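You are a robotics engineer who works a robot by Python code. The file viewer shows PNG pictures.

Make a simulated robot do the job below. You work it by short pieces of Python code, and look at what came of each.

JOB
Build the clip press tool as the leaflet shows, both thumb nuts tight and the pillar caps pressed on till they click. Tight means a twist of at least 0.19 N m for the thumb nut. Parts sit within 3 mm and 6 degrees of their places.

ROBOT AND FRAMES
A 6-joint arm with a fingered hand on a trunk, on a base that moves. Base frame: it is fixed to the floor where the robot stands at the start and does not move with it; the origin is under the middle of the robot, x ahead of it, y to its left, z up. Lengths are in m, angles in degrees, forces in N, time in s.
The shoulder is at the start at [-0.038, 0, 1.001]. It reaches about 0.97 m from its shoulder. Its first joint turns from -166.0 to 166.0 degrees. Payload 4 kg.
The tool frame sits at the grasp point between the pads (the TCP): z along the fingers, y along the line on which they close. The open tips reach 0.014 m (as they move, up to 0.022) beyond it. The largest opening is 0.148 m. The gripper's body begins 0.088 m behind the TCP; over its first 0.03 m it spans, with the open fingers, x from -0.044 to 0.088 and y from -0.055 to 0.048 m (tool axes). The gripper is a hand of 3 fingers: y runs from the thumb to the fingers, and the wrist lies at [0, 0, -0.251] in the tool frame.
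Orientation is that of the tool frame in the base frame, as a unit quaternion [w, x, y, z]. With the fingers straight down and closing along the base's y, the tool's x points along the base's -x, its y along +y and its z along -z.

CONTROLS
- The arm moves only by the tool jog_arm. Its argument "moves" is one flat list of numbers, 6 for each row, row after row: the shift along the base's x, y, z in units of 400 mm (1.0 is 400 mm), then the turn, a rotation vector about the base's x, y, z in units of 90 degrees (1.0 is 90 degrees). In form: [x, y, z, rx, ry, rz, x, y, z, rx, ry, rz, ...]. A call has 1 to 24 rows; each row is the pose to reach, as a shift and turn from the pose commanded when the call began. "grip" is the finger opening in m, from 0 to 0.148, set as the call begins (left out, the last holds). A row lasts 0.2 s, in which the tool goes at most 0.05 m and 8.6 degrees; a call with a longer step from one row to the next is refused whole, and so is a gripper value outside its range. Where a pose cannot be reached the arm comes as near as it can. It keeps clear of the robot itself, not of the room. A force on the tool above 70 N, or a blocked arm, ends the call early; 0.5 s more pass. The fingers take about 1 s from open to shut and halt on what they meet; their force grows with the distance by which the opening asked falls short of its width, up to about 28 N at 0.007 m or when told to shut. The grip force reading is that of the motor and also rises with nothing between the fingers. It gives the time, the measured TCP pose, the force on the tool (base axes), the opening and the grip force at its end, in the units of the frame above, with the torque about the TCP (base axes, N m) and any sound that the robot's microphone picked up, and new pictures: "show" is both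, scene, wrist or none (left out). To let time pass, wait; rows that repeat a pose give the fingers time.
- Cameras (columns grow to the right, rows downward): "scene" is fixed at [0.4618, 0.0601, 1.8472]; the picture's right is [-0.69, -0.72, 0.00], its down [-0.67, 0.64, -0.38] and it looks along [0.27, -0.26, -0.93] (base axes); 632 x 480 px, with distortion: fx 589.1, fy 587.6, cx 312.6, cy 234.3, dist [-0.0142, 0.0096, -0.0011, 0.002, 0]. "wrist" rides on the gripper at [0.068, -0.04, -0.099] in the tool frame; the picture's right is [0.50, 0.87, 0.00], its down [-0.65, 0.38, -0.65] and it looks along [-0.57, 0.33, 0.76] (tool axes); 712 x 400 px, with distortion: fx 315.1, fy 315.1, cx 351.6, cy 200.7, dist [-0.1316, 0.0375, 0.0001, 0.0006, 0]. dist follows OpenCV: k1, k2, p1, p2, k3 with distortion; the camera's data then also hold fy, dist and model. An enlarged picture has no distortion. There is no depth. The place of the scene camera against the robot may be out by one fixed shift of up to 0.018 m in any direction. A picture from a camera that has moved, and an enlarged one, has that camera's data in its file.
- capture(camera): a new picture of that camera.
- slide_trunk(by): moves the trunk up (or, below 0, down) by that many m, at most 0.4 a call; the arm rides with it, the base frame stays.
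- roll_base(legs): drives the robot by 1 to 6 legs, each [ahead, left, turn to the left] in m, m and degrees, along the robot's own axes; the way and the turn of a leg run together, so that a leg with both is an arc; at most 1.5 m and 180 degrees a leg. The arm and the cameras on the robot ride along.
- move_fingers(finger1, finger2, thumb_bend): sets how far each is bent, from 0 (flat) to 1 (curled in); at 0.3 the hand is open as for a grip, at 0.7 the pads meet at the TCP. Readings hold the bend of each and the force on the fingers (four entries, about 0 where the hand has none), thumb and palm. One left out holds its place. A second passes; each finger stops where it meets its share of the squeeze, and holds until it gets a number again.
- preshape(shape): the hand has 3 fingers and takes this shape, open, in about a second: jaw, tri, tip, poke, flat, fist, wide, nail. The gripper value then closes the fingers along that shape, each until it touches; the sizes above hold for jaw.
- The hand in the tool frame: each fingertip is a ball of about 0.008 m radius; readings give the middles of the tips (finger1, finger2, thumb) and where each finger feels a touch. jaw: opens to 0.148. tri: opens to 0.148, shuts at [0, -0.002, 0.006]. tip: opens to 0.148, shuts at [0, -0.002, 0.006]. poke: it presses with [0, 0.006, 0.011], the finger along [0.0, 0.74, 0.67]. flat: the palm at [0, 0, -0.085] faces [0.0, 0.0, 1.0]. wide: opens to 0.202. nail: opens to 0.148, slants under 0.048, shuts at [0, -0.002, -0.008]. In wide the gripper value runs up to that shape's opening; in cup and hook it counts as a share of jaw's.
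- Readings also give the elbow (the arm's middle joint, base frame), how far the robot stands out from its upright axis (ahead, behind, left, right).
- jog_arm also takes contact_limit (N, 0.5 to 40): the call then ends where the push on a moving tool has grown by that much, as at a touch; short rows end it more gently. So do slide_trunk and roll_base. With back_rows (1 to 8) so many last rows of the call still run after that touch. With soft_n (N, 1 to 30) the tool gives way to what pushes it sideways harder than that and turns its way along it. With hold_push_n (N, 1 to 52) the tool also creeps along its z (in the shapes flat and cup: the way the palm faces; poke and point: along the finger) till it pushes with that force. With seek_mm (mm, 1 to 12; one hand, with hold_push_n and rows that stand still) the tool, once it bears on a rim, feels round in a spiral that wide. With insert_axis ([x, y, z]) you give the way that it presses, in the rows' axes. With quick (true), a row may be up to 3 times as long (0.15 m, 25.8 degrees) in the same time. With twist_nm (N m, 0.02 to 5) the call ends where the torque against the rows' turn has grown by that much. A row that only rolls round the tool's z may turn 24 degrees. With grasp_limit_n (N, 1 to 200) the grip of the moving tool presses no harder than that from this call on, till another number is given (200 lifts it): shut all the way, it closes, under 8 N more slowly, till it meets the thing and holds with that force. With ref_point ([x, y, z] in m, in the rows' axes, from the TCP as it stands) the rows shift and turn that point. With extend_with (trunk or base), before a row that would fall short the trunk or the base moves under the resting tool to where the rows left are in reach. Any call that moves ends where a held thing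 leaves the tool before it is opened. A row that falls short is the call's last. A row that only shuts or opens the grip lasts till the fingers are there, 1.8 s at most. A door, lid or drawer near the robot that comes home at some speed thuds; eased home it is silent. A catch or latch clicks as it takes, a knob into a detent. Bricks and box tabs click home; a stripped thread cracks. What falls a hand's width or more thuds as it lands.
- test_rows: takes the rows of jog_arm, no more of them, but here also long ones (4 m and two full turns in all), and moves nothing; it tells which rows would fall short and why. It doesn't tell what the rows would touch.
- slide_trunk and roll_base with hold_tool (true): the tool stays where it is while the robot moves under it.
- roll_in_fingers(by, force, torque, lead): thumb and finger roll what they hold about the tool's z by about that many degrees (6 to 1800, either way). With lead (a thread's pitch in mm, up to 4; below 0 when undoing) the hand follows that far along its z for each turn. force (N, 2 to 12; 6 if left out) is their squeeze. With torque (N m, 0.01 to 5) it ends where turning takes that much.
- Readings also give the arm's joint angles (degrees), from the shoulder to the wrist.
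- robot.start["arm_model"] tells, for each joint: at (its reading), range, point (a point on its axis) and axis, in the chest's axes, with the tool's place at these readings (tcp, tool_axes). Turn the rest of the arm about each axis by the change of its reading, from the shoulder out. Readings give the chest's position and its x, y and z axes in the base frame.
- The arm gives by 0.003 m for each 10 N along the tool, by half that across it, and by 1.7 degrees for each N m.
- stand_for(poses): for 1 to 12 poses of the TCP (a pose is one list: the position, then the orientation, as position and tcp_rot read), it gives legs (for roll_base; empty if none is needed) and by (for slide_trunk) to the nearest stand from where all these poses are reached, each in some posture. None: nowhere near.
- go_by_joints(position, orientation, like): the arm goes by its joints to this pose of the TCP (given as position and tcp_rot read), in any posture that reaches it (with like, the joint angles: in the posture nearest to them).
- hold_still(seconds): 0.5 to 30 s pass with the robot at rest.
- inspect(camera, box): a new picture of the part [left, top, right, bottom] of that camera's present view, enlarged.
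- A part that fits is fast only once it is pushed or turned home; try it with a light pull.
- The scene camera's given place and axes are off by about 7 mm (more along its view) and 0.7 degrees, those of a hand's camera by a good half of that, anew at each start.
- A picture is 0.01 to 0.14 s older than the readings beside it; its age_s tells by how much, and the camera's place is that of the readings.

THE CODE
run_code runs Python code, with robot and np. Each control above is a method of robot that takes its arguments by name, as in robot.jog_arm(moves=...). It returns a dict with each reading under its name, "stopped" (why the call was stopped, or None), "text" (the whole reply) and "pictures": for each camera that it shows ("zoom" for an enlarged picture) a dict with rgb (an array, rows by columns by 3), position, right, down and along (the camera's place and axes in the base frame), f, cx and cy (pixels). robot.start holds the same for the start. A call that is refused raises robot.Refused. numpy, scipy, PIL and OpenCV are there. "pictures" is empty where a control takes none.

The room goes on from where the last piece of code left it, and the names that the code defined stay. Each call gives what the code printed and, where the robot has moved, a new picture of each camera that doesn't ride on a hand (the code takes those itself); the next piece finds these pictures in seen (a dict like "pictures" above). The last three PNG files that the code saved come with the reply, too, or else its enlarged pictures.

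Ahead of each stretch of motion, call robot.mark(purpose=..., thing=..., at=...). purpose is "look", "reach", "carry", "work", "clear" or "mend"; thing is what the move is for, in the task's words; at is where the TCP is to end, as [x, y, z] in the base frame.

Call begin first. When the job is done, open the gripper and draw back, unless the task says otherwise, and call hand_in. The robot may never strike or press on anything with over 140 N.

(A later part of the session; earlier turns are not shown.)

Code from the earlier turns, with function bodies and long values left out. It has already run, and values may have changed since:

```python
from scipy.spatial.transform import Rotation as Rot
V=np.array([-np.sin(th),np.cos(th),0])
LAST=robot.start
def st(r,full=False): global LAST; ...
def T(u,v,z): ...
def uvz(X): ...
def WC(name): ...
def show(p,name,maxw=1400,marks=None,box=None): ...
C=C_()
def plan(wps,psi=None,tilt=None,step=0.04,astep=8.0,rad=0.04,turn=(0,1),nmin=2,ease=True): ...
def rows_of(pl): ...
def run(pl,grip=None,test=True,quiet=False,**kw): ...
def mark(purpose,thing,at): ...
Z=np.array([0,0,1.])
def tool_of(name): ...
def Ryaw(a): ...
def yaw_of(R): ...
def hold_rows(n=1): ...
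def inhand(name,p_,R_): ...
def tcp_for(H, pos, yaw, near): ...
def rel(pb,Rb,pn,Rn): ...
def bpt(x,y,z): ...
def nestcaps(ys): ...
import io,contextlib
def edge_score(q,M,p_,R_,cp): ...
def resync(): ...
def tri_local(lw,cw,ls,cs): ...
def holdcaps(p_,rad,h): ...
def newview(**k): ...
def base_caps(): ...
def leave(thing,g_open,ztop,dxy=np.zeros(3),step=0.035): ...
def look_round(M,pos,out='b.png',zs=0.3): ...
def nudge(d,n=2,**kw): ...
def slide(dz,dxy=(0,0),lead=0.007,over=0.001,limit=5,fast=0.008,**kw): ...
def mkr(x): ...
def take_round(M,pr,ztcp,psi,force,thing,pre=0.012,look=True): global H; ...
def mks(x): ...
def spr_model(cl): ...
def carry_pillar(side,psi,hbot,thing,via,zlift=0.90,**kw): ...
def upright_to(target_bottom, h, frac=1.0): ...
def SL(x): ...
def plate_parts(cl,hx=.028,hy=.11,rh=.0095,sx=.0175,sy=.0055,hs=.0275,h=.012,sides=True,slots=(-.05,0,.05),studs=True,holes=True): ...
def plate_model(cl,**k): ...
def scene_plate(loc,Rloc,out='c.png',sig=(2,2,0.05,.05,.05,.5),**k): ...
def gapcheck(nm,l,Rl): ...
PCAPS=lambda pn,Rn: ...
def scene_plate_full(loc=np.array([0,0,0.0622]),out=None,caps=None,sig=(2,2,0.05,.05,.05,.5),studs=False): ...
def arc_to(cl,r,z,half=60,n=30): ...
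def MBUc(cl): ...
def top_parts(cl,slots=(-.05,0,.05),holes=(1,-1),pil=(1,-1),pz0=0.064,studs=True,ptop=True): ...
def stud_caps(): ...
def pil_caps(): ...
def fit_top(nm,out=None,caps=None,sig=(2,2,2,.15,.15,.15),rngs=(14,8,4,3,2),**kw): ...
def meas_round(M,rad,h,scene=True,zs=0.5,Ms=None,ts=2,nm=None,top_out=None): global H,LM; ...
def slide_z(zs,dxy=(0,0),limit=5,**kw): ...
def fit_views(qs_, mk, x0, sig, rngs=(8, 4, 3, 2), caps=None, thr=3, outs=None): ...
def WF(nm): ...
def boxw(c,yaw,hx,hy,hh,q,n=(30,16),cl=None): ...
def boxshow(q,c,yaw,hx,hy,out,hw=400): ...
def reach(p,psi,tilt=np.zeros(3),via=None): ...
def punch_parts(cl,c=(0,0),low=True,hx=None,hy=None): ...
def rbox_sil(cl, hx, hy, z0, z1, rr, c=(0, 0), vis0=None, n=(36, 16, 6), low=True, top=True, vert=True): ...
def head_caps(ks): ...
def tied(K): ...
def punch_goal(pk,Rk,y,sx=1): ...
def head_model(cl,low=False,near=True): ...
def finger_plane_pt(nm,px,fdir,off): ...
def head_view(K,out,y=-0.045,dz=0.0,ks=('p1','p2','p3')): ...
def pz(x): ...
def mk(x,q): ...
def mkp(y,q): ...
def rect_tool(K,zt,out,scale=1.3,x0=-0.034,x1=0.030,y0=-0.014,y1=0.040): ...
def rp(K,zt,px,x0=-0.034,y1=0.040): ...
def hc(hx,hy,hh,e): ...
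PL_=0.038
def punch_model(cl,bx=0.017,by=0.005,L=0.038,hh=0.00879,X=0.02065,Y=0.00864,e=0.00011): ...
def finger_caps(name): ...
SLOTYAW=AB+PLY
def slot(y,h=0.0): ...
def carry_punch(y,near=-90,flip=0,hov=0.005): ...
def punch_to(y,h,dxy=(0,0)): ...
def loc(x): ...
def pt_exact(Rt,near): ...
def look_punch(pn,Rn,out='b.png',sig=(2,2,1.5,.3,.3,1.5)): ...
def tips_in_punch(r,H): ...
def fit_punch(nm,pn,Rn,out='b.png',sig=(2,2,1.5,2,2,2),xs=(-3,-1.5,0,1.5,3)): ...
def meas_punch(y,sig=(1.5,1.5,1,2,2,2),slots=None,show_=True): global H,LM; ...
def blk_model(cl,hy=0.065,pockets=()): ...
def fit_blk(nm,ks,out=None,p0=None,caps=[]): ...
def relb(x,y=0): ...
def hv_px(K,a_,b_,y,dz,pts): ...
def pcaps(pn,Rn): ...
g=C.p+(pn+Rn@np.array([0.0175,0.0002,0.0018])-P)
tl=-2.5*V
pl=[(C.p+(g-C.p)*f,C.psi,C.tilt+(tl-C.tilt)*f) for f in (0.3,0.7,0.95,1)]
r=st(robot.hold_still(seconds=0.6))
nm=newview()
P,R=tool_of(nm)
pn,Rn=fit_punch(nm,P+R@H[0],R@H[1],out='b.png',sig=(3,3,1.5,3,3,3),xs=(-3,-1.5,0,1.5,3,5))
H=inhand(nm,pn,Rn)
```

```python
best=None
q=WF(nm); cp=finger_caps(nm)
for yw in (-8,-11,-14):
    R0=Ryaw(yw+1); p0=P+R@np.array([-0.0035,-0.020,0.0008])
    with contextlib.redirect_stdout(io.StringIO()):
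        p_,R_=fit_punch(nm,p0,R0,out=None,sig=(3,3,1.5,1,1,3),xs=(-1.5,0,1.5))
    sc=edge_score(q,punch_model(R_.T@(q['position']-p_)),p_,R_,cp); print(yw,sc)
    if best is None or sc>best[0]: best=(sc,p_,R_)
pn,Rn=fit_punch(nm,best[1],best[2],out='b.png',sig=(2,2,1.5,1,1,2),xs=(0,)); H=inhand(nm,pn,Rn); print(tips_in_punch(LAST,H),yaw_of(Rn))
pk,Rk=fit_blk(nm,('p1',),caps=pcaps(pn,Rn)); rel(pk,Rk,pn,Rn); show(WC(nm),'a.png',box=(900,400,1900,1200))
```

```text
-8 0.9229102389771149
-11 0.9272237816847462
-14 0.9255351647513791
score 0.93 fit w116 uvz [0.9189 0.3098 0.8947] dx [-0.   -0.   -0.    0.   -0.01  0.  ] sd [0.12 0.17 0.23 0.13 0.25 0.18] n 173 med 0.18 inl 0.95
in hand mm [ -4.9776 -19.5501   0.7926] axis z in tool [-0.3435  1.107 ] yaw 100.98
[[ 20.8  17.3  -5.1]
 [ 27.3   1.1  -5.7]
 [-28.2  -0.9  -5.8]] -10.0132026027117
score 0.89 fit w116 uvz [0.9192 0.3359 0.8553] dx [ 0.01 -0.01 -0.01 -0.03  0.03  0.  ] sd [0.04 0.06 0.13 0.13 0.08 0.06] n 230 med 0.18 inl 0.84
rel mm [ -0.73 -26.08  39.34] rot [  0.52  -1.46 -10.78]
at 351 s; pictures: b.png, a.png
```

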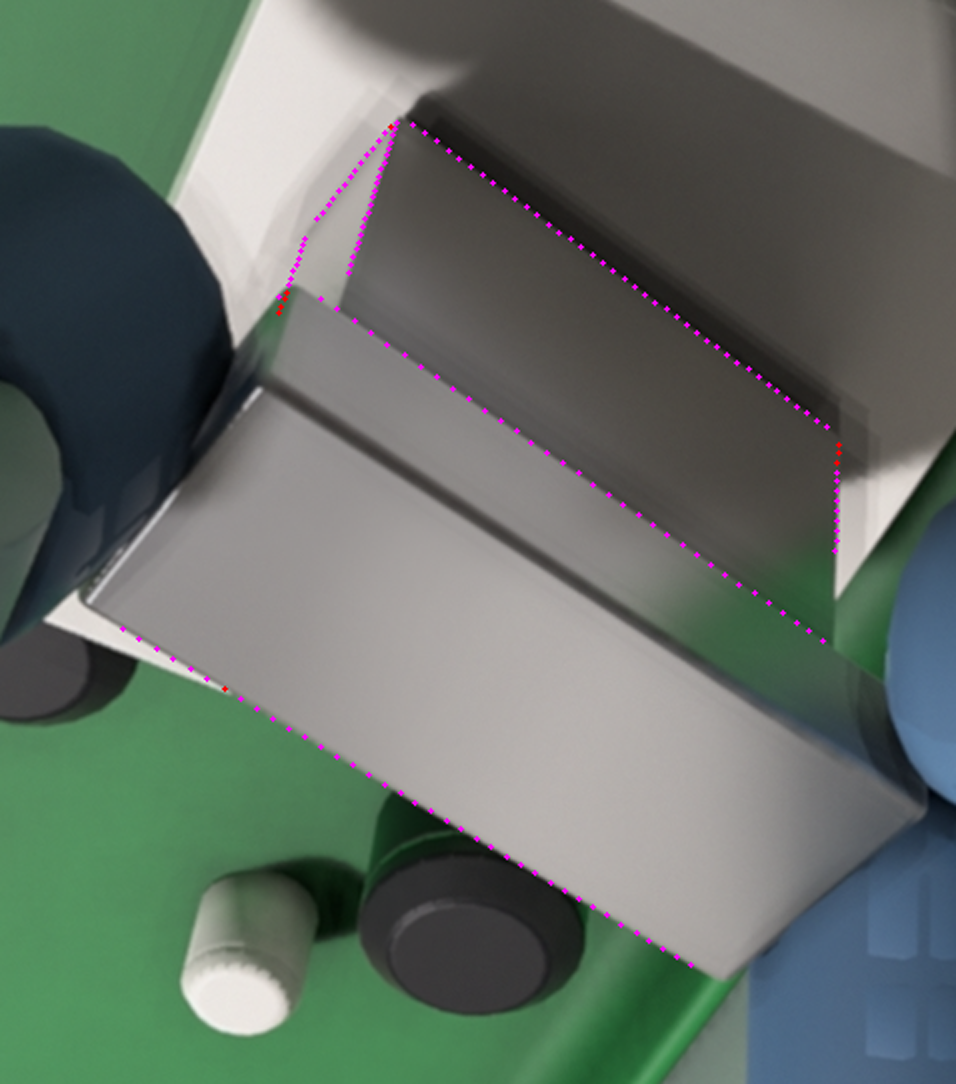

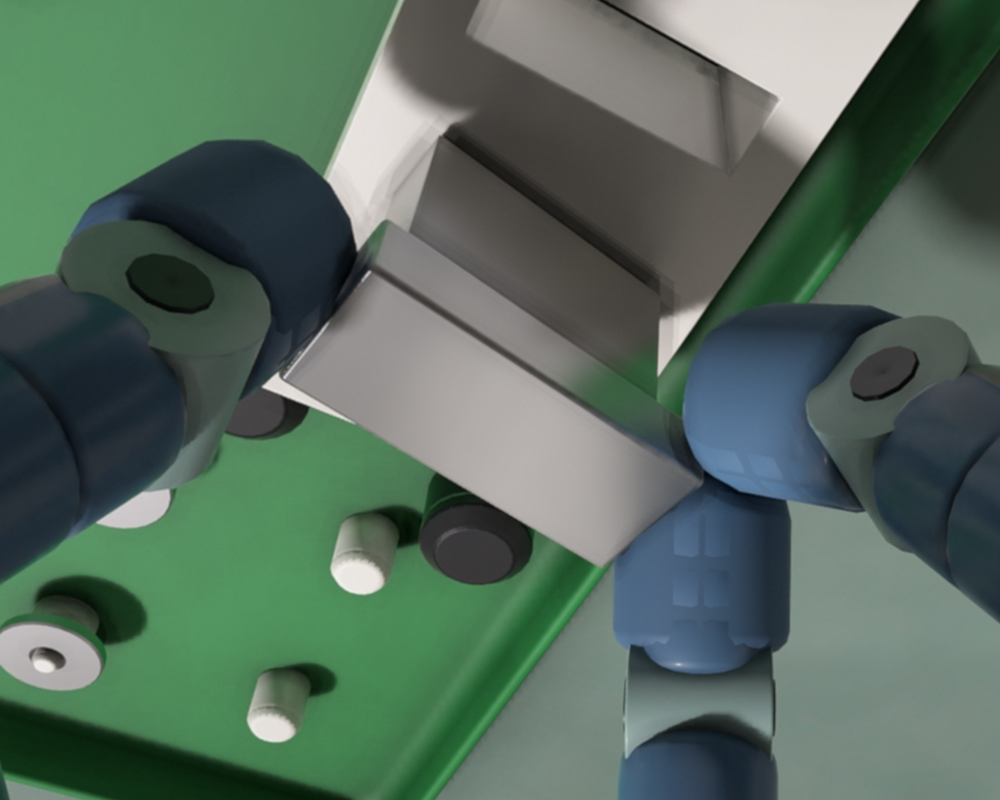

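```python
r=run(hold_rows(1),grasp_limit_n=8,test=False,quiet=True)
r=st(robot.move_fingers(finger2=0.712,thumb_bend=0.548)); print(r['fingertips'],r['bend'],r['finger forces'],r.get('touch'),uvz(np.array(r['contact_force'])))
r=st(robot.hold_still(seconds=0.6)); print(r['fingertips'],r['bend'],r['finger forces'],r.get('touch'),uvz(np.array(r['contact_force'])))
def refit_punch(nm,yws=(-6,-3,0,3,6),dts=((0,0,0),),out='b.png'):
    global H
    P,R=tool_of(nm); q=WF(nm); cp=finger_caps(nm); best=None
    for yw in yws:
      for dt in dts:
        with contextlib.redirect_stdout(io.StringIO()):
            p_,R_=fit_punch(nm,P+R@(H[0]+np.array(dt)*1e-3),Rot.from_euler('z',yw,degrees=True).as_matrix()@R@H[1],out=None,sig=(3,3,1.5,3,3,3),xs=(-1.5,1.5))
        sc=edge_score(q,punch_model(R_.T@(q['position']-p_)),p_,R_,cp)
        if best is None or sc>best[0]: best=(sc,p_,R_)
    pn,Rn=fit_punch(nm,best[1],best[2],out=out,sig=(2,2,1.5,2,2,2),xs=(0,)); H=inhand(nm,pn,Rn); print(tips_in_punch(LAST,H),yaw_of(Rn)); return pn,Rn
nm=newview(); pn,Rn=refit_punch(nm,dts=((0,0,0),(-2,2,0)))
```

```text
Traceback (most recent call last):
  File "code21", line 45, in run
    seg=pl[i:i+24]; mv=rows_of(seg)
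                       ~~~~~~~^^^^^
  File "code21", line 39, in rows_of
    rv=(Rc(ps,tl)*Rc(C.psi,C.tilt).inv()).as_rotvec(degrees=True)
        ~~^^^^^^^
  File "code21", line 9, in Rc
    def Rc(psi,tilt): return Rot.from_rotvec(tilt,degrees=True)*Rpsi(psi)
                                                                ~~~~^^^^^
  File "code21", line 3, in Rpsi
    def Rpsi(psi): return Rot.from_euler('z',psi-21.7,degrees=True)*R0
                          ~~~~~~~~~~~~~~~~~~~~~~~~~~~~~~~~~~~~~~~~~^~~
TypeError: Argument 'other' has incorrect type (expected scipy.spatial.transform._rotation.Rotation, got numpy.ndarray)
at 351 s; pictures: none, as the robot has not moved
```

```python
R0=Rot.from_matrix(np.array([[-1,0,0],[0,1,0],[0,0,-1.]]))
print(rows_of(hold_rows(1)))
r=run(hold_rows(1),grasp_limit_n=8,test=False,quiet=True)
r=st(robot.move_fingers(finger2=0.712,thumb_bend=0.548)); print(r['fingertips'],r['bend'],r['finger forces'],r.get('touch'),uvz(np.array(r['contact_force'])))
r=st(robot.hold_still(seconds=0.6)); print(r['fingertips'],r['bend'],r['finger forces'],r.get('touch'),uvz(np.array(r['contact_force'])))
def refit_punch(nm,yws=(-6,-3,0,3,6),dts=((0,0,0),),out='b.png'):
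    global H
    P,R=tool_of(nm); q=WF(nm); cp=finger_caps(nm); best=None
    for yw in yws:
      for dt in dts:
        with contextlib.redirect_stdout(io.StringIO()):
            p_,R_=fit_punch(nm,P+R@(H[0]+np.array(dt)*1e-3),Rot.from_euler('z',yw,degrees=True).as_matrix()@R@H[1],out=None,sig=(3,3,1.5,3,3,3),xs=(-1.5,1.5))
        sc=edge_score(q,punch_model(R_.T@(q['position']-p_)),p_,R_,cp)
        if best is None or sc>best[0]: best=(sc,p_,R_)
    pn,Rn=fit_punch(nm,best[1],best[2],out=out,sig=(2,2,1.5,2,2,2),xs=(0,)); H=inhand(nm,pn,Rn); print(tips_in_punch(LAST,H),yaw_of(Rn)); return pn,Rn
nm=newview(); pn,Rn=refit_punch(nm,dts=((0,0,0),(-2,2,0)))
```

```text
[0.0, 0.0, 0.0, 0.0, 0.0, 0.0]
t 351.6 stop None | uvz [0.9387 0.315  0.8973] F [0.7, 0.3, 0.5] T [0.0, 0.04, -0.01] w 0.0351 gf 4.6 
t 352.5 stop None | uvz [0.9389 0.3137 0.8971] F [0.6, -0.2, 0.1] T [-0.01, -0.01, -0.02] w 0.0308 gf 6.0 
[[0.0079, 0.0041, 0.0071], [-0.0106, 0.0123, 0.0079], [-0.0001, -0.0395, 0.0059]] [0.69, 0.65, 0.52] [0.1, 5.6, 0.0, 0.0, 5.7, 0.0] [None, [-0.0091, 0.0061, 0.007], [-0.0007, -0.035, 0.0058]] [0.6314 0.036  0.1   ]
t 353.1 stop None | uvz [0.9389 0.3137 0.8971] F [-0.3, -1.1, -0.7] T [0.01, -0.01, -0.03] w 0.0308 gf 5.0 
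[[0.0079, 0.0041, 0.0071], [-0.0106, 0.0123, 0.0079], [-0.0001, -0.0395, 0.0059]] [0.69, 0.65, 0.52] [0.0, 5.6, 0.0, 0.0, 5.7, 0.1] [None, [-0.0088, 0.0064, 0.0076], [-0.0005, -0.0356, 0.0056]] [ 0.128 -1.133 -0.7  ]
score 0.96 fit w117 uvz [0.9248 0.3089 0.8947] dx [-0.01  0.    0.   -0.01 -0.01 -0.01] sd [0.14 0.23 0.3  0.16 0.31 0.22] n 138 med 0.13 inl 0.98
in hand mm [ -6.0769 -13.8603   0.9244] axis z in tool [-0.3582  2.9405] yaw 104.06
[[ 14.3  18.   -5.3]
 [ 26.8   2.   -5.6]
 [-26.   -0.4  -6.3]] -13.08559416702712
at 353 s; pictures: scene, b.png
```

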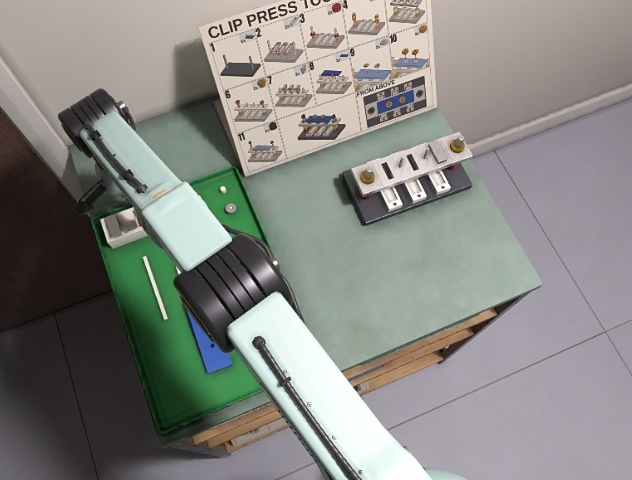

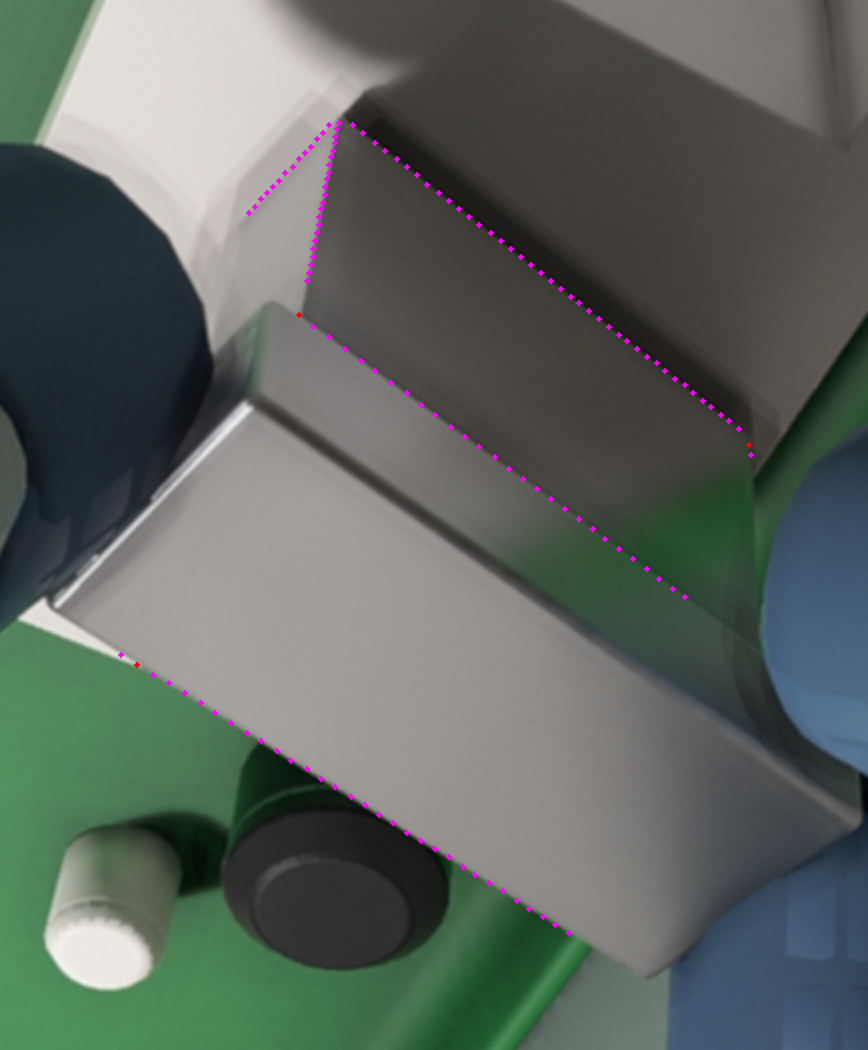

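```python
resync(); a=C.p.copy()
g,ps,tl=tcp_for(H,bpt(*slot(0,0.006+PL_)),SLOTYAW,-80); print(uvz(g),ps,uvz(tl)); mark('carry','punch',g-0.028*Z)
r=run([(a+T(du,dv,dz),C.psi,C.tilt) for du,dv,dz in ((0,0,0.002),(0,0,0.007),(-0.001,-0.002,0.014),(-0.003,-0.006,0.020))])
print(r['fingertips'],r['finger forces'],r.get('touch'),uvz(np.array(r['contact_force'])))
nm=newview(); pn,Rn=refit_punch(nm,yws=(-2,0,2))
```

```text
[ 0.8243 -0.1555  0.9457] -77.2854576487207 [ 0.2977 -2.9486 -0.0092]
t 354.3 stop None | uvz [0.9354 0.3074 0.9176] F [-1.2, -0.6, -1.1] T [-0.01, -0.04, -0.01] w 0.0307 gf 5.6 
    read-cmd mm [-0.5023 -0.3446  0.5   ] psi -89.08 -89.07 tilt [ 0.0319 -2.6375] j [-15.4, 65.0, 0.0, 38.0, -2.4, 69.0, 15.3] chest z 1.1559
[[0.0079, 0.0041, 0.0071], [-0.0106, 0.0123, 0.0079], [-0.0001, -0.0395, 0.0059]] [0.0, 5.6, 0.0, 0.0, 5.6, 0.0] [None, [-0.0088, 0.0059, 0.0065], [-0.0016, -0.035, 0.0064]] [-0.8931 -1.0012 -1.1   ]
score 0.94 fit w118 uvz [0.9232 0.3041 0.9151] dx [ 0.    0.    0.   -0.01 -0.    0.01] sd [0.19 0.24 0.3  0.18 0.38 0.25] n 139 med 0.15 inl 0.92
in hand mm [ -6.2358 -13.8118   1.1645] axis z in tool [-1.1746  2.6773] yaw 103.88
[[ 14.3  18.   -5.4]
 [ 26.7   2.   -5.4]
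 [-26.1  -0.3  -6.1]] -12.766828758517029
at 354 s; pictures: scene, b.png
```

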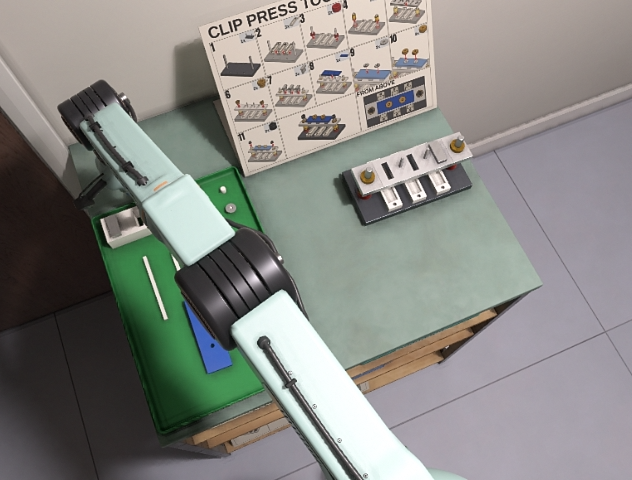

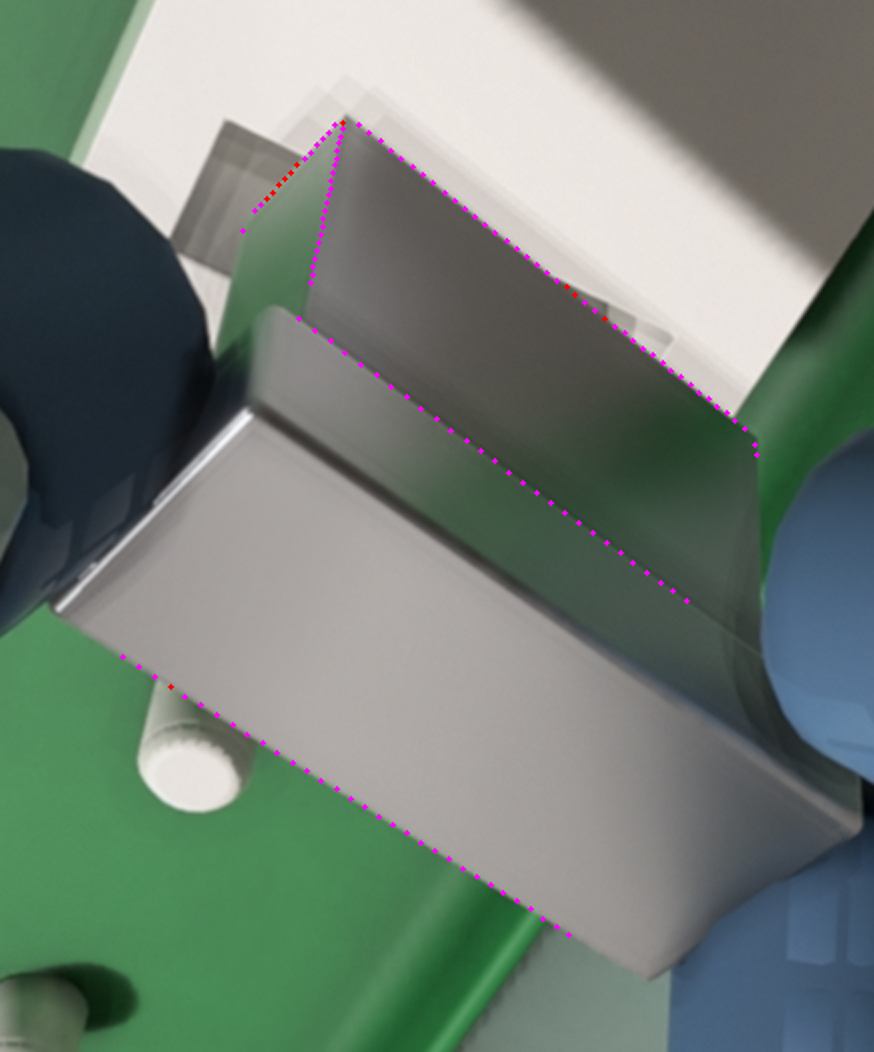

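```python
def carry_punch2(y,near,flip=0,hov=0.0065,via=(0.865,0.12,0.972)):
    g,ps,tl=tcp_for(H,bpt(*slot(y,hov+PL_)),SLOTYAW+flip,near); mark('carry','punch',g-(hov+0.022)*Z); tl=tl*np.array([1,1,0])
    u_,v_,z_=uvz(g)
    pl=plan([T(*via),T(u_+0.005,v_+0.10,0.987),T(u_,v_,0.987),g+0.003*Z],ps,tl,rad=[0.08,0.05,0.014],step=0.036,turn=(0.05,0.85))
    print([uvz(p[0]).round(3).tolist() for p in pl])
    return run(pl+[(g+0.001*Z,ps,tl),(g,ps,tl)])
r=carry_punch2(0,-80); print(r['fingertips'],r['finger forces'])
bot=meas_punch(0,slots=(0,.05),sig=(2,2,1.5,4,3,3))
```

```text
[[0.93, 0.292, 0.922], [0.918, 0.26, 0.931], [0.906, 0.227, 0.941], [0.894, 0.195, 0.95], [0.882, 0.163, 0.959], [0.871, 0.13, 0.966], [0.862, 0.096, 0.972], [0.853, 0.062, 0.977], [0.846, 0.027, 0.98], [0.839, -0.008, 0.983], [0.833, -0.042, 0.985], [0.829, -0.078, 0.987], [0.826, -0.113, 0.987], [0.825, -0.149, 0.986], [0.824, -0.155, 0.96], [0.824, -0.155, 0.949]]
t 358.1 stop None | uvz [ 0.8237 -0.1554  0.9452] F [-1.0, 1.1, -1.6] T [0.02, -0.02, -0.03] w 0.0306 gf 5.8 
    read-cmd mm [-0.4556 -0.0278 -1.0805] psi -77.68 -77.42 tilt [-0.582  -2.8033] j [26.2, 46.9, 0.0, 70.9, 4.0, 54.3, -40.4] chest z 1.1559
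[[0.0079, 0.0041, 0.0071], [-0.0106, 0.0123, 0.0079], [-0.0001, -0.0395, 0.0059]] [0.0, 5.4, 0.1, 0.1, 5.5, 0.1]
score 0.95 fit w119 uvz [ 0.8111 -0.1651  0.9445] dx [ 0.01  0.    0.01 -0.01  0.01 -0.02] sd [0.16 0.21 0.28 0.15 0.27 0.2 ] n 140 med 0.17 inl 0.96
fit w119 uvz [ 0.8125 -0.1659  0.8382] dx [ 0.88 -1.35  0.27 -0.15 -0.03 -0.07] sd [0.09 0.06 0.08 0.05 0.07 0.03] n 370 med 0.62 inl 0.67
in hand mm [ -6.2747 -13.5082   1.2296] axis z in tool [-1.9016  2.9316] yaw 103.83
>> blade bottom rel slot mm [-2.17  0.86  6.13] axis lean deg [ 0.42 -0.71] yaw -0.07 ff [0.0, 5.4, 0.1, 0.1, 5.5]
at 358 s; pictures: scene, b.png, a.png, c.png
```

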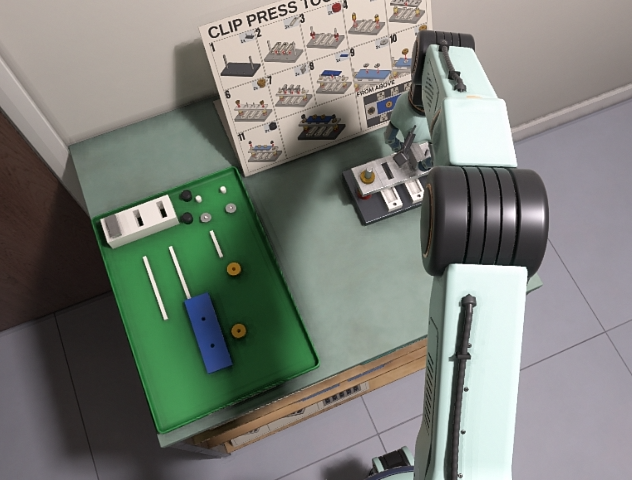

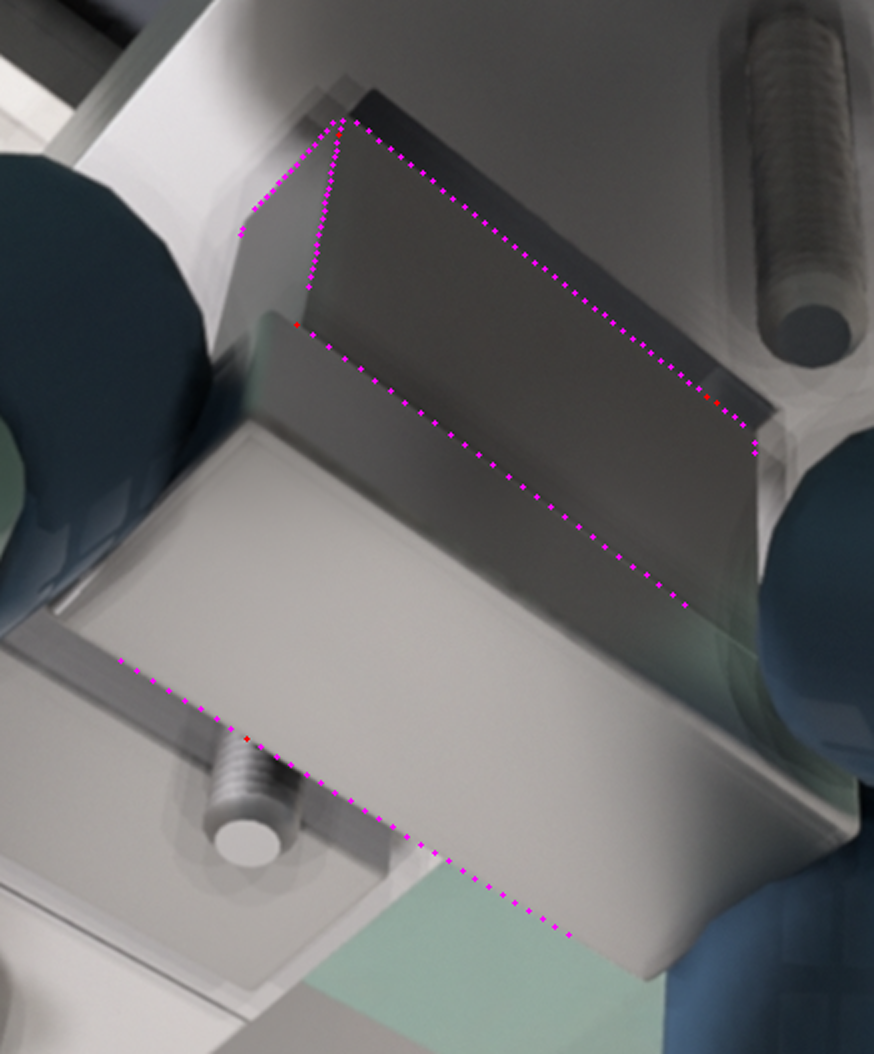

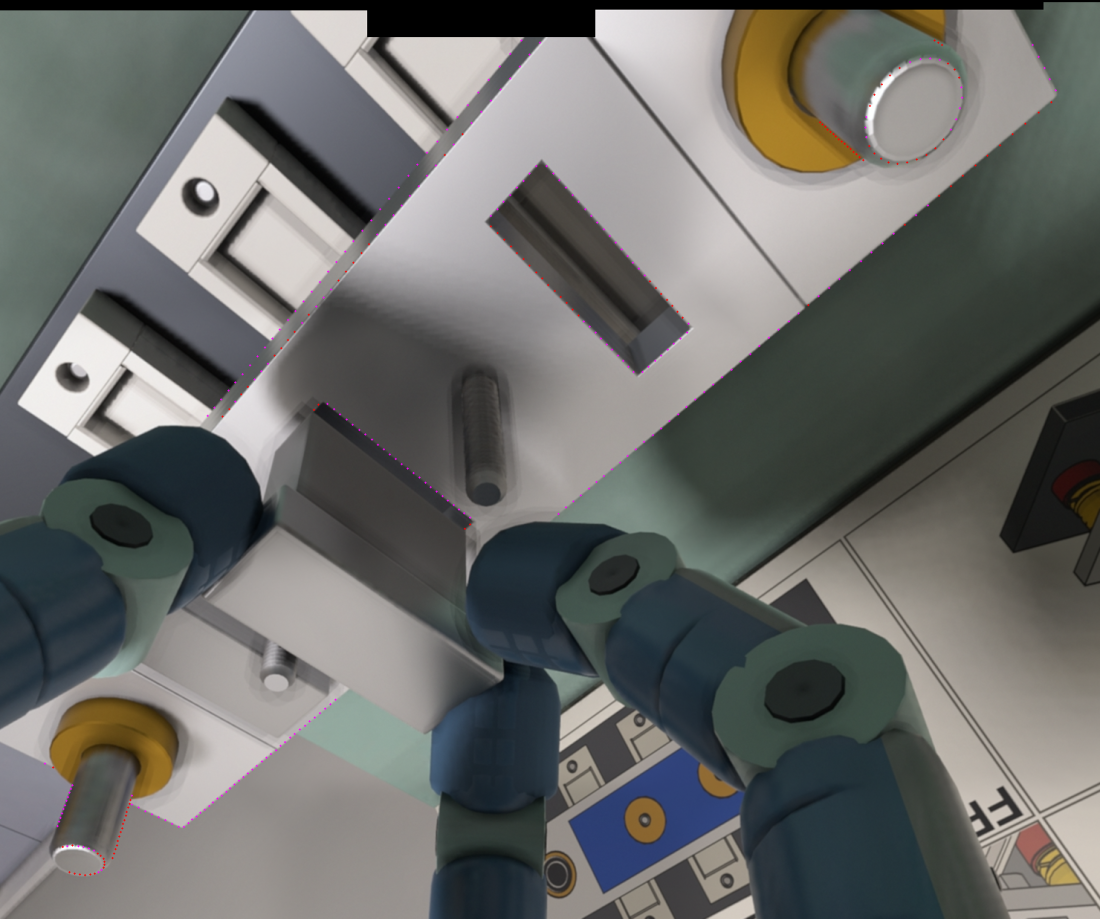

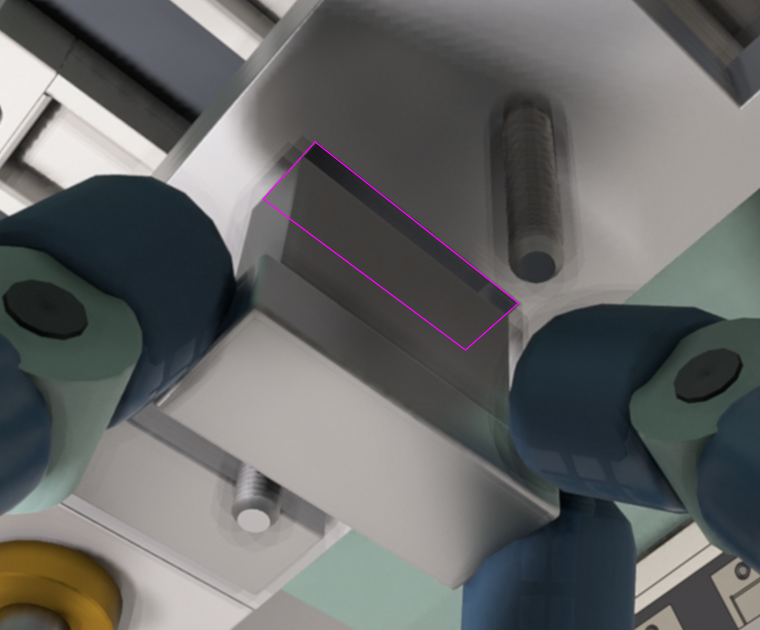

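```python
g,ps,tl=punch_to(0,0.0042); tl=tl*np.array([1,1,0]); print(uvz(g-C.p)*1000,ps,uvz(tl))
r=run([(C.p+(g-C.p)*0.75+0.0005*Z,C.psi+(ps-C.psi)*.75,C.tilt+(tl-C.tilt)*.75),(g,ps,tl)],contact_limit=3)
bot=meas_punch(0,slots=(0,.05),sig=(2,2,1.5,3,3,3))
```

```text
[ 1.8622 -0.4066 -1.9532] -77.2798488636814 [-1.275  -3.2731 -0.    ]
t 358.9 stop None | uvz [ 0.8261 -0.1559  0.9431] F [0.1, 0.7, -1.6] T [-0.02, 0.01, 0.02] w 0.0306 gf 5.7 
    read-cmd mm [ 0.0211 -0.0896 -1.2273] psi -77.58 -77.28 tilt [-1.3131 -3.4544] j [25.9, 46.8, 0.0, 71.5, 3.4, 52.9, -39.9] chest z 1.1559
score 0.92 fit w120 uvz [ 0.8137 -0.1645  0.9426] dx [ 0.    0.    0.01  0.    0.01 -0.03] sd [0.17 0.23 0.29 0.16 0.28 0.2 ] n 140 med 0.17 inl 0.91
fit w120 uvz [ 0.8127 -0.1651  0.8384] dx [ 1.1  -0.57  0.52 -0.13  0.03 -0.06] sd [0.09 0.06 0.08 0.05 0.07 0.04] n 354 med 0.62 inl 0.73
in hand mm [ -6.3064 -13.5345   1.2711] axis z in tool [-1.9522  2.9257] yaw 103.88
>> blade bottom rel slot mm [0.54 0.34 3.95] axis lean deg [-0.22 -0.04] yaw -0.17 ff [0.1, 5.5, 0.1, 0.0, 5.5]
at 359 s; pictures: scene, b.png, a.png, c.png
```

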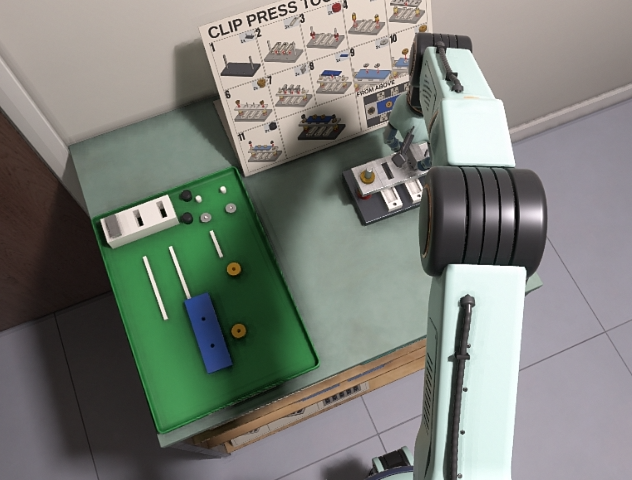

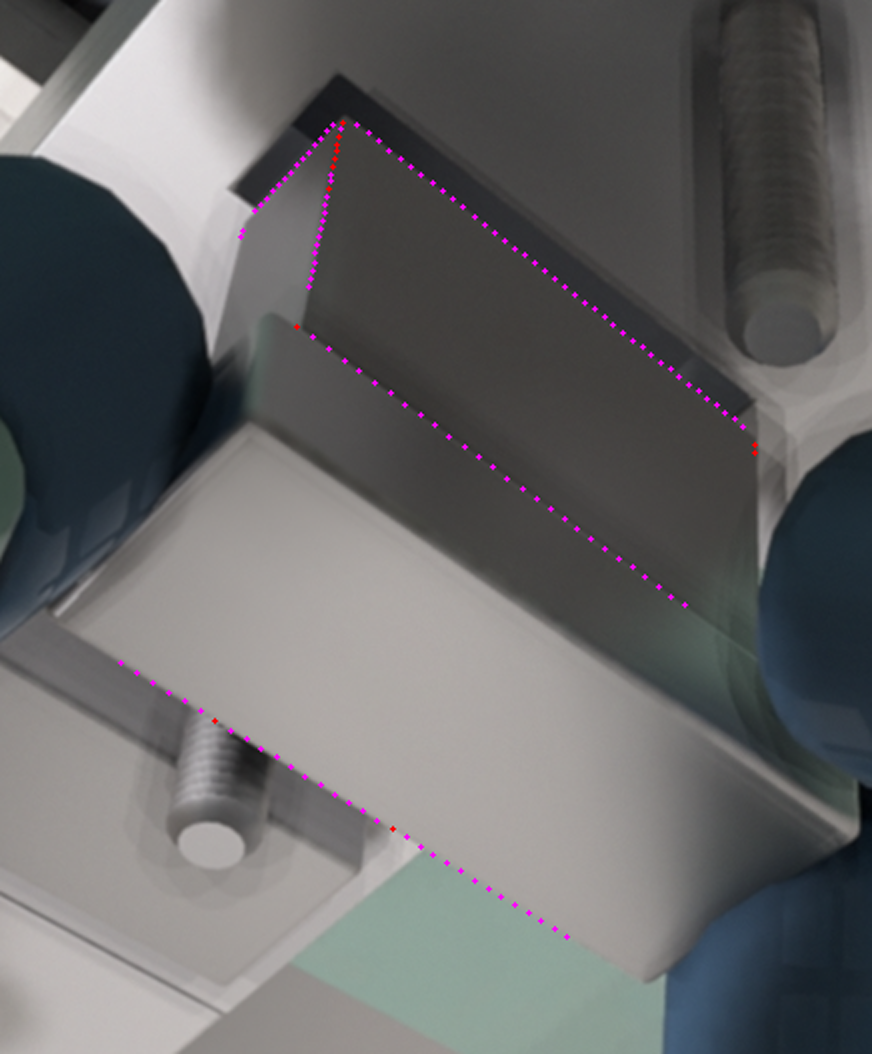

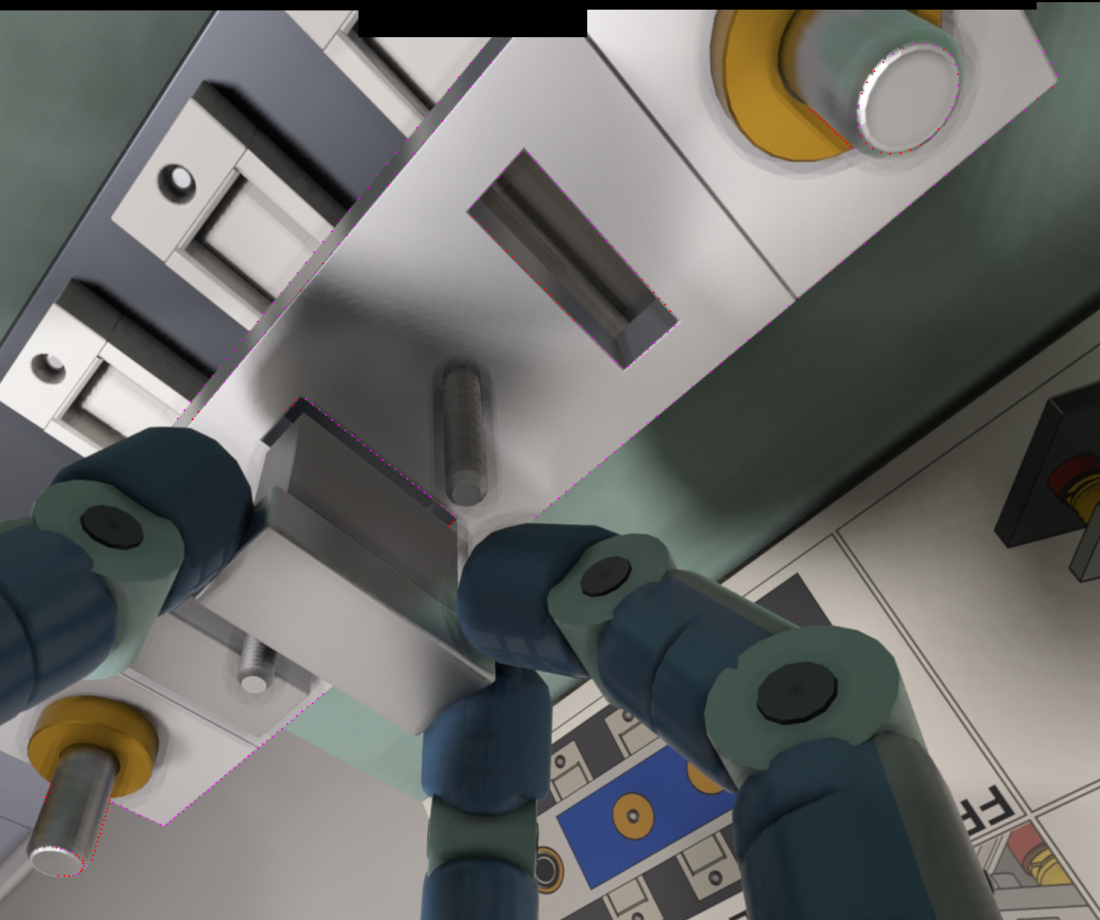

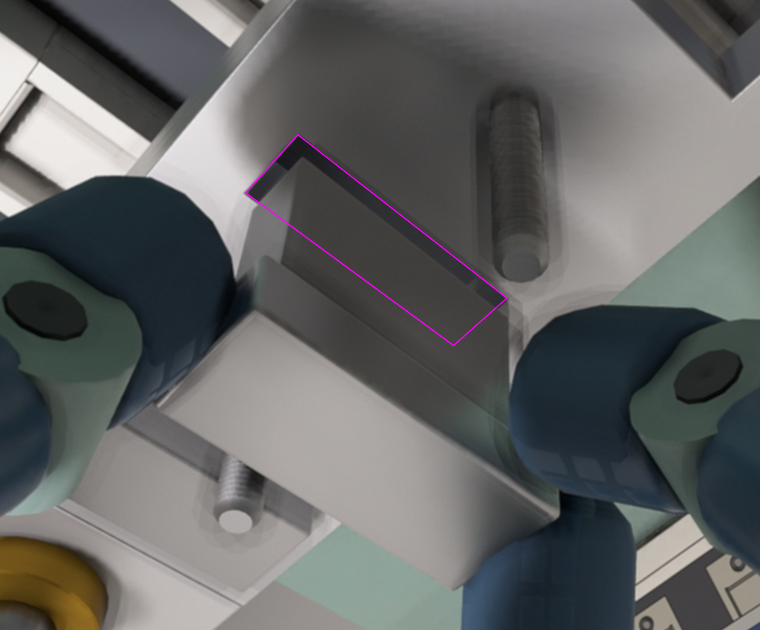

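```python
g,ps,tl=punch_to(0,0.00395,dxy=(0.0001,0)); tl=tl*np.array([1,1,0])
pl=[(C.p+(g-C.p)*0.9-0.0008*Z,ps,tl)]+[(g-z_*1e-3*Z,ps,tl) for z_ in (2.0,3.3,4.8,7,11,15.5,20,23.3,25.3)]
r=run(pl,contact_limit=3); print(r['finger forces'],r.get('touch'))
bot=meas_punch(0,slots=(.05,),sig=(2,2,1.5,3,3,3),show_=False)
```

```text
t 361.2 stop None | uvz [ 0.8263 -0.1552  0.9181] F [-0.4, 1.2, -0.8] T [0.01, 0.0, 0.01] w 0.0305 gf 5.5 
    read-cmd mm [ 0.5883  0.9204 -0.8743] psi -77.09 -77.06 tilt [-1.4004 -3.4078] j [25.8, 49.0, 0.0, 71.8, 3.6, 50.4, -40.5] chest z 1.1559
[0.0, 5.4, 0.1, 0.0, 5.7, 0.0] [None, [-0.0088, 0.0068, 0.0067], [-0.001, -0.0355, 0.0057]]
score 0.52 fit w121 uvz [ 0.8134 -0.164   0.9176] dx [-0.04  0.01  0.   -0.01 -0.05  0.06] sd [0.92 0.2  0.26 0.29 1.25 0.9 ] n 146 med 0.35 inl 0.71
fit w121 uvz [ 0.812  -0.1645  0.8381] dx [ 0.42  0.02  0.19 -0.05 -0.01 -0.03] sd [0.11 0.05 0.08 0.04 0.1  0.05] n 286 med 0.91 inl 0.51
in hand mm [ -5.6498 -15.4483   0.9004] axis z in tool [-1.979   3.5212] yaw 104.28
>> blade bottom rel slot mm [  0.51   0.38 -20.71] axis lean deg [0.49 0.03] yaw -0.17 ff [0.0, 5.4, 0.1, 0.0, 5.7]
at 361 s; pictures: scene, b.png, a.png
```

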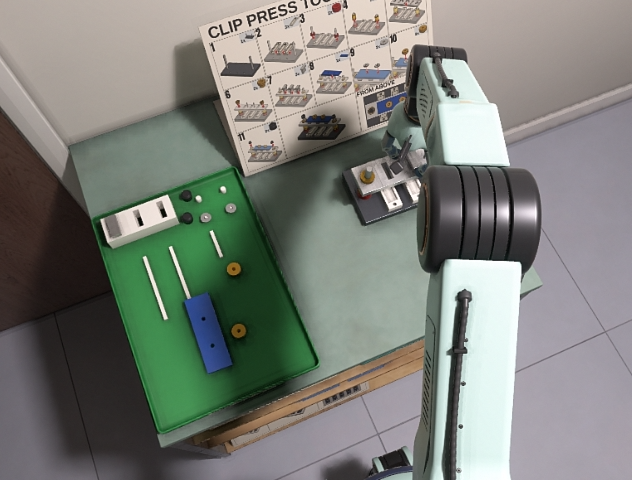

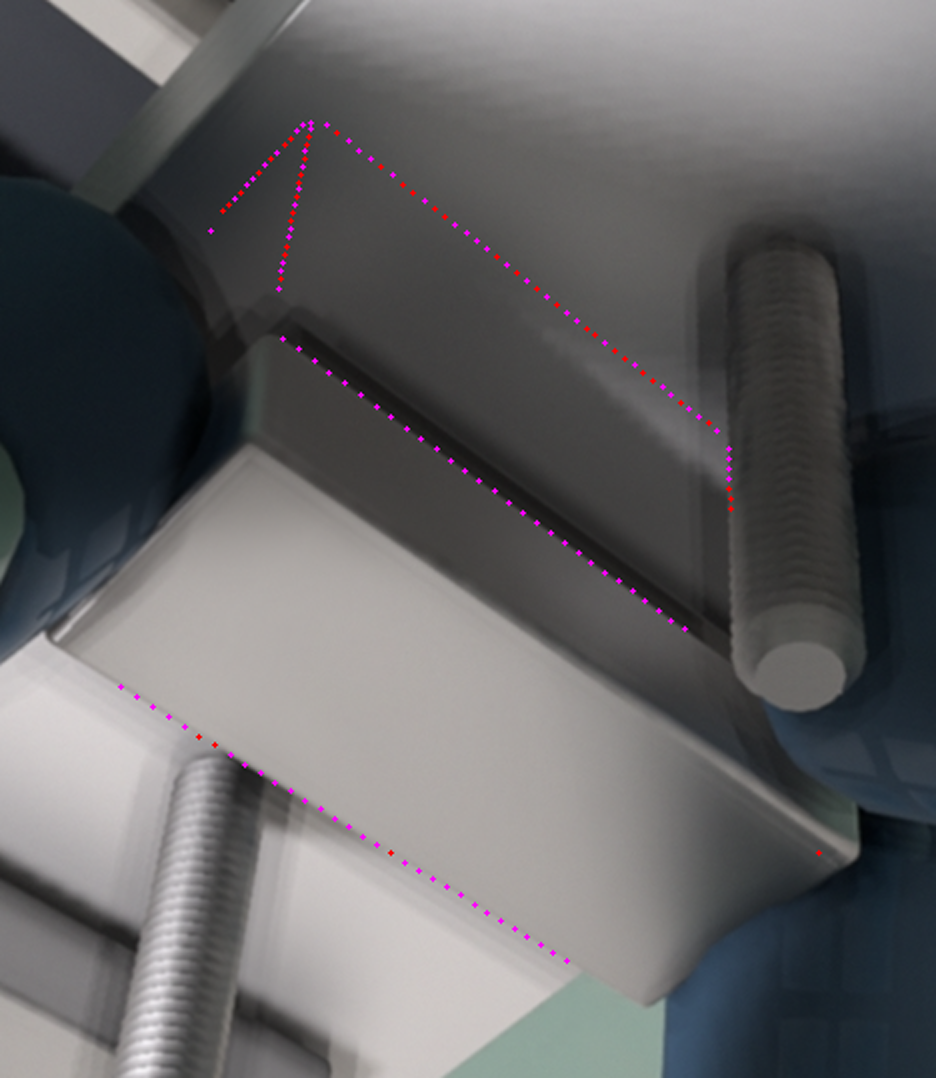

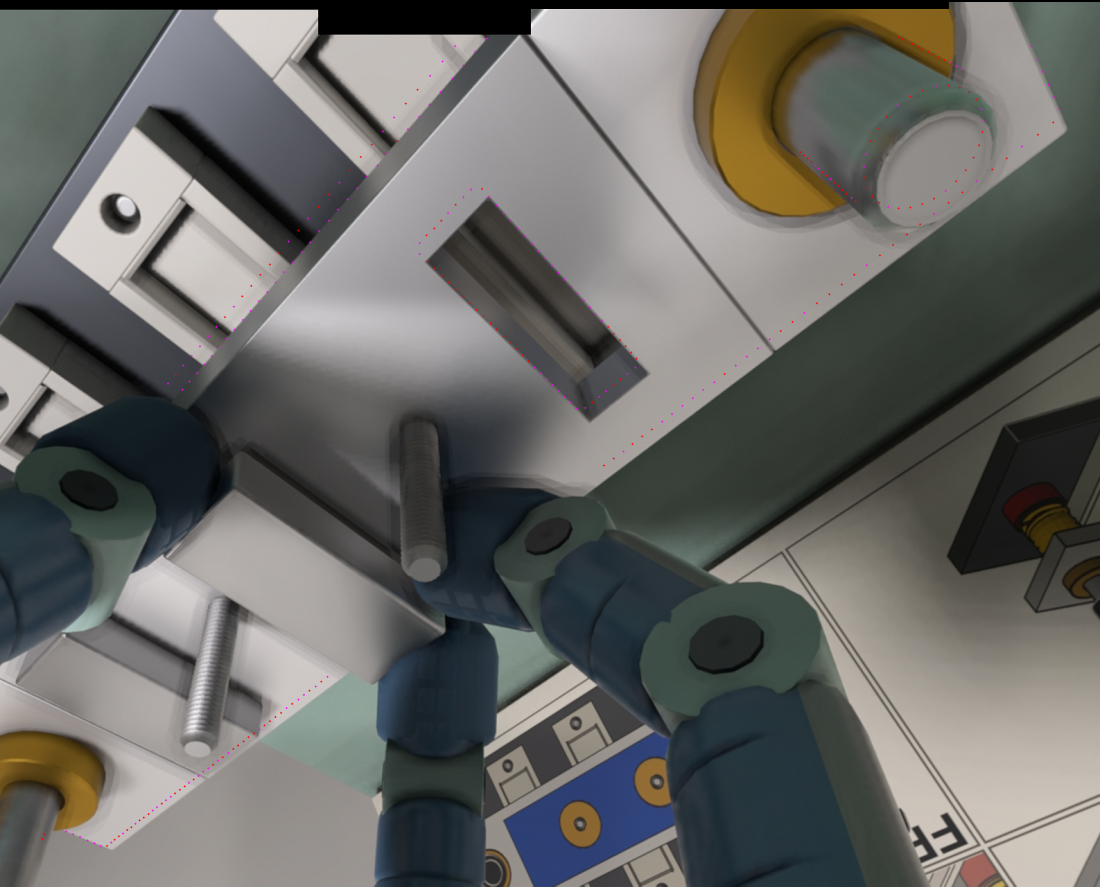

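```python
mark('clear','punch',C.p+0.045*Z)
r=st(robot.move_fingers(finger2=0.615,thumb_bend=0.475)); print(r['fingertips'],r['finger forces'],[l for l in r['text'].split('\n') if 'sound' in l or 'click' in l or 'thud' in l])
nm=newview(); show(WC(nm),'a.png')
```

```text
t 362.5 stop None | uvz [ 0.8262 -0.1551  0.9186] F [-0.8, -0.3, -0.7] T [-0.02, 0.03, -0.01] w 0.0411 gf 0.1 
[[0.0079, 0.0041, 0.0071], [-0.0203, 0.012, 0.0069], [-0.0002, -0.0514, 0.0061]] [0.1, 0.0, 0.0, 0.1, 0.0, 0.0] []
at 362 s; pictures: scene, a.png
```

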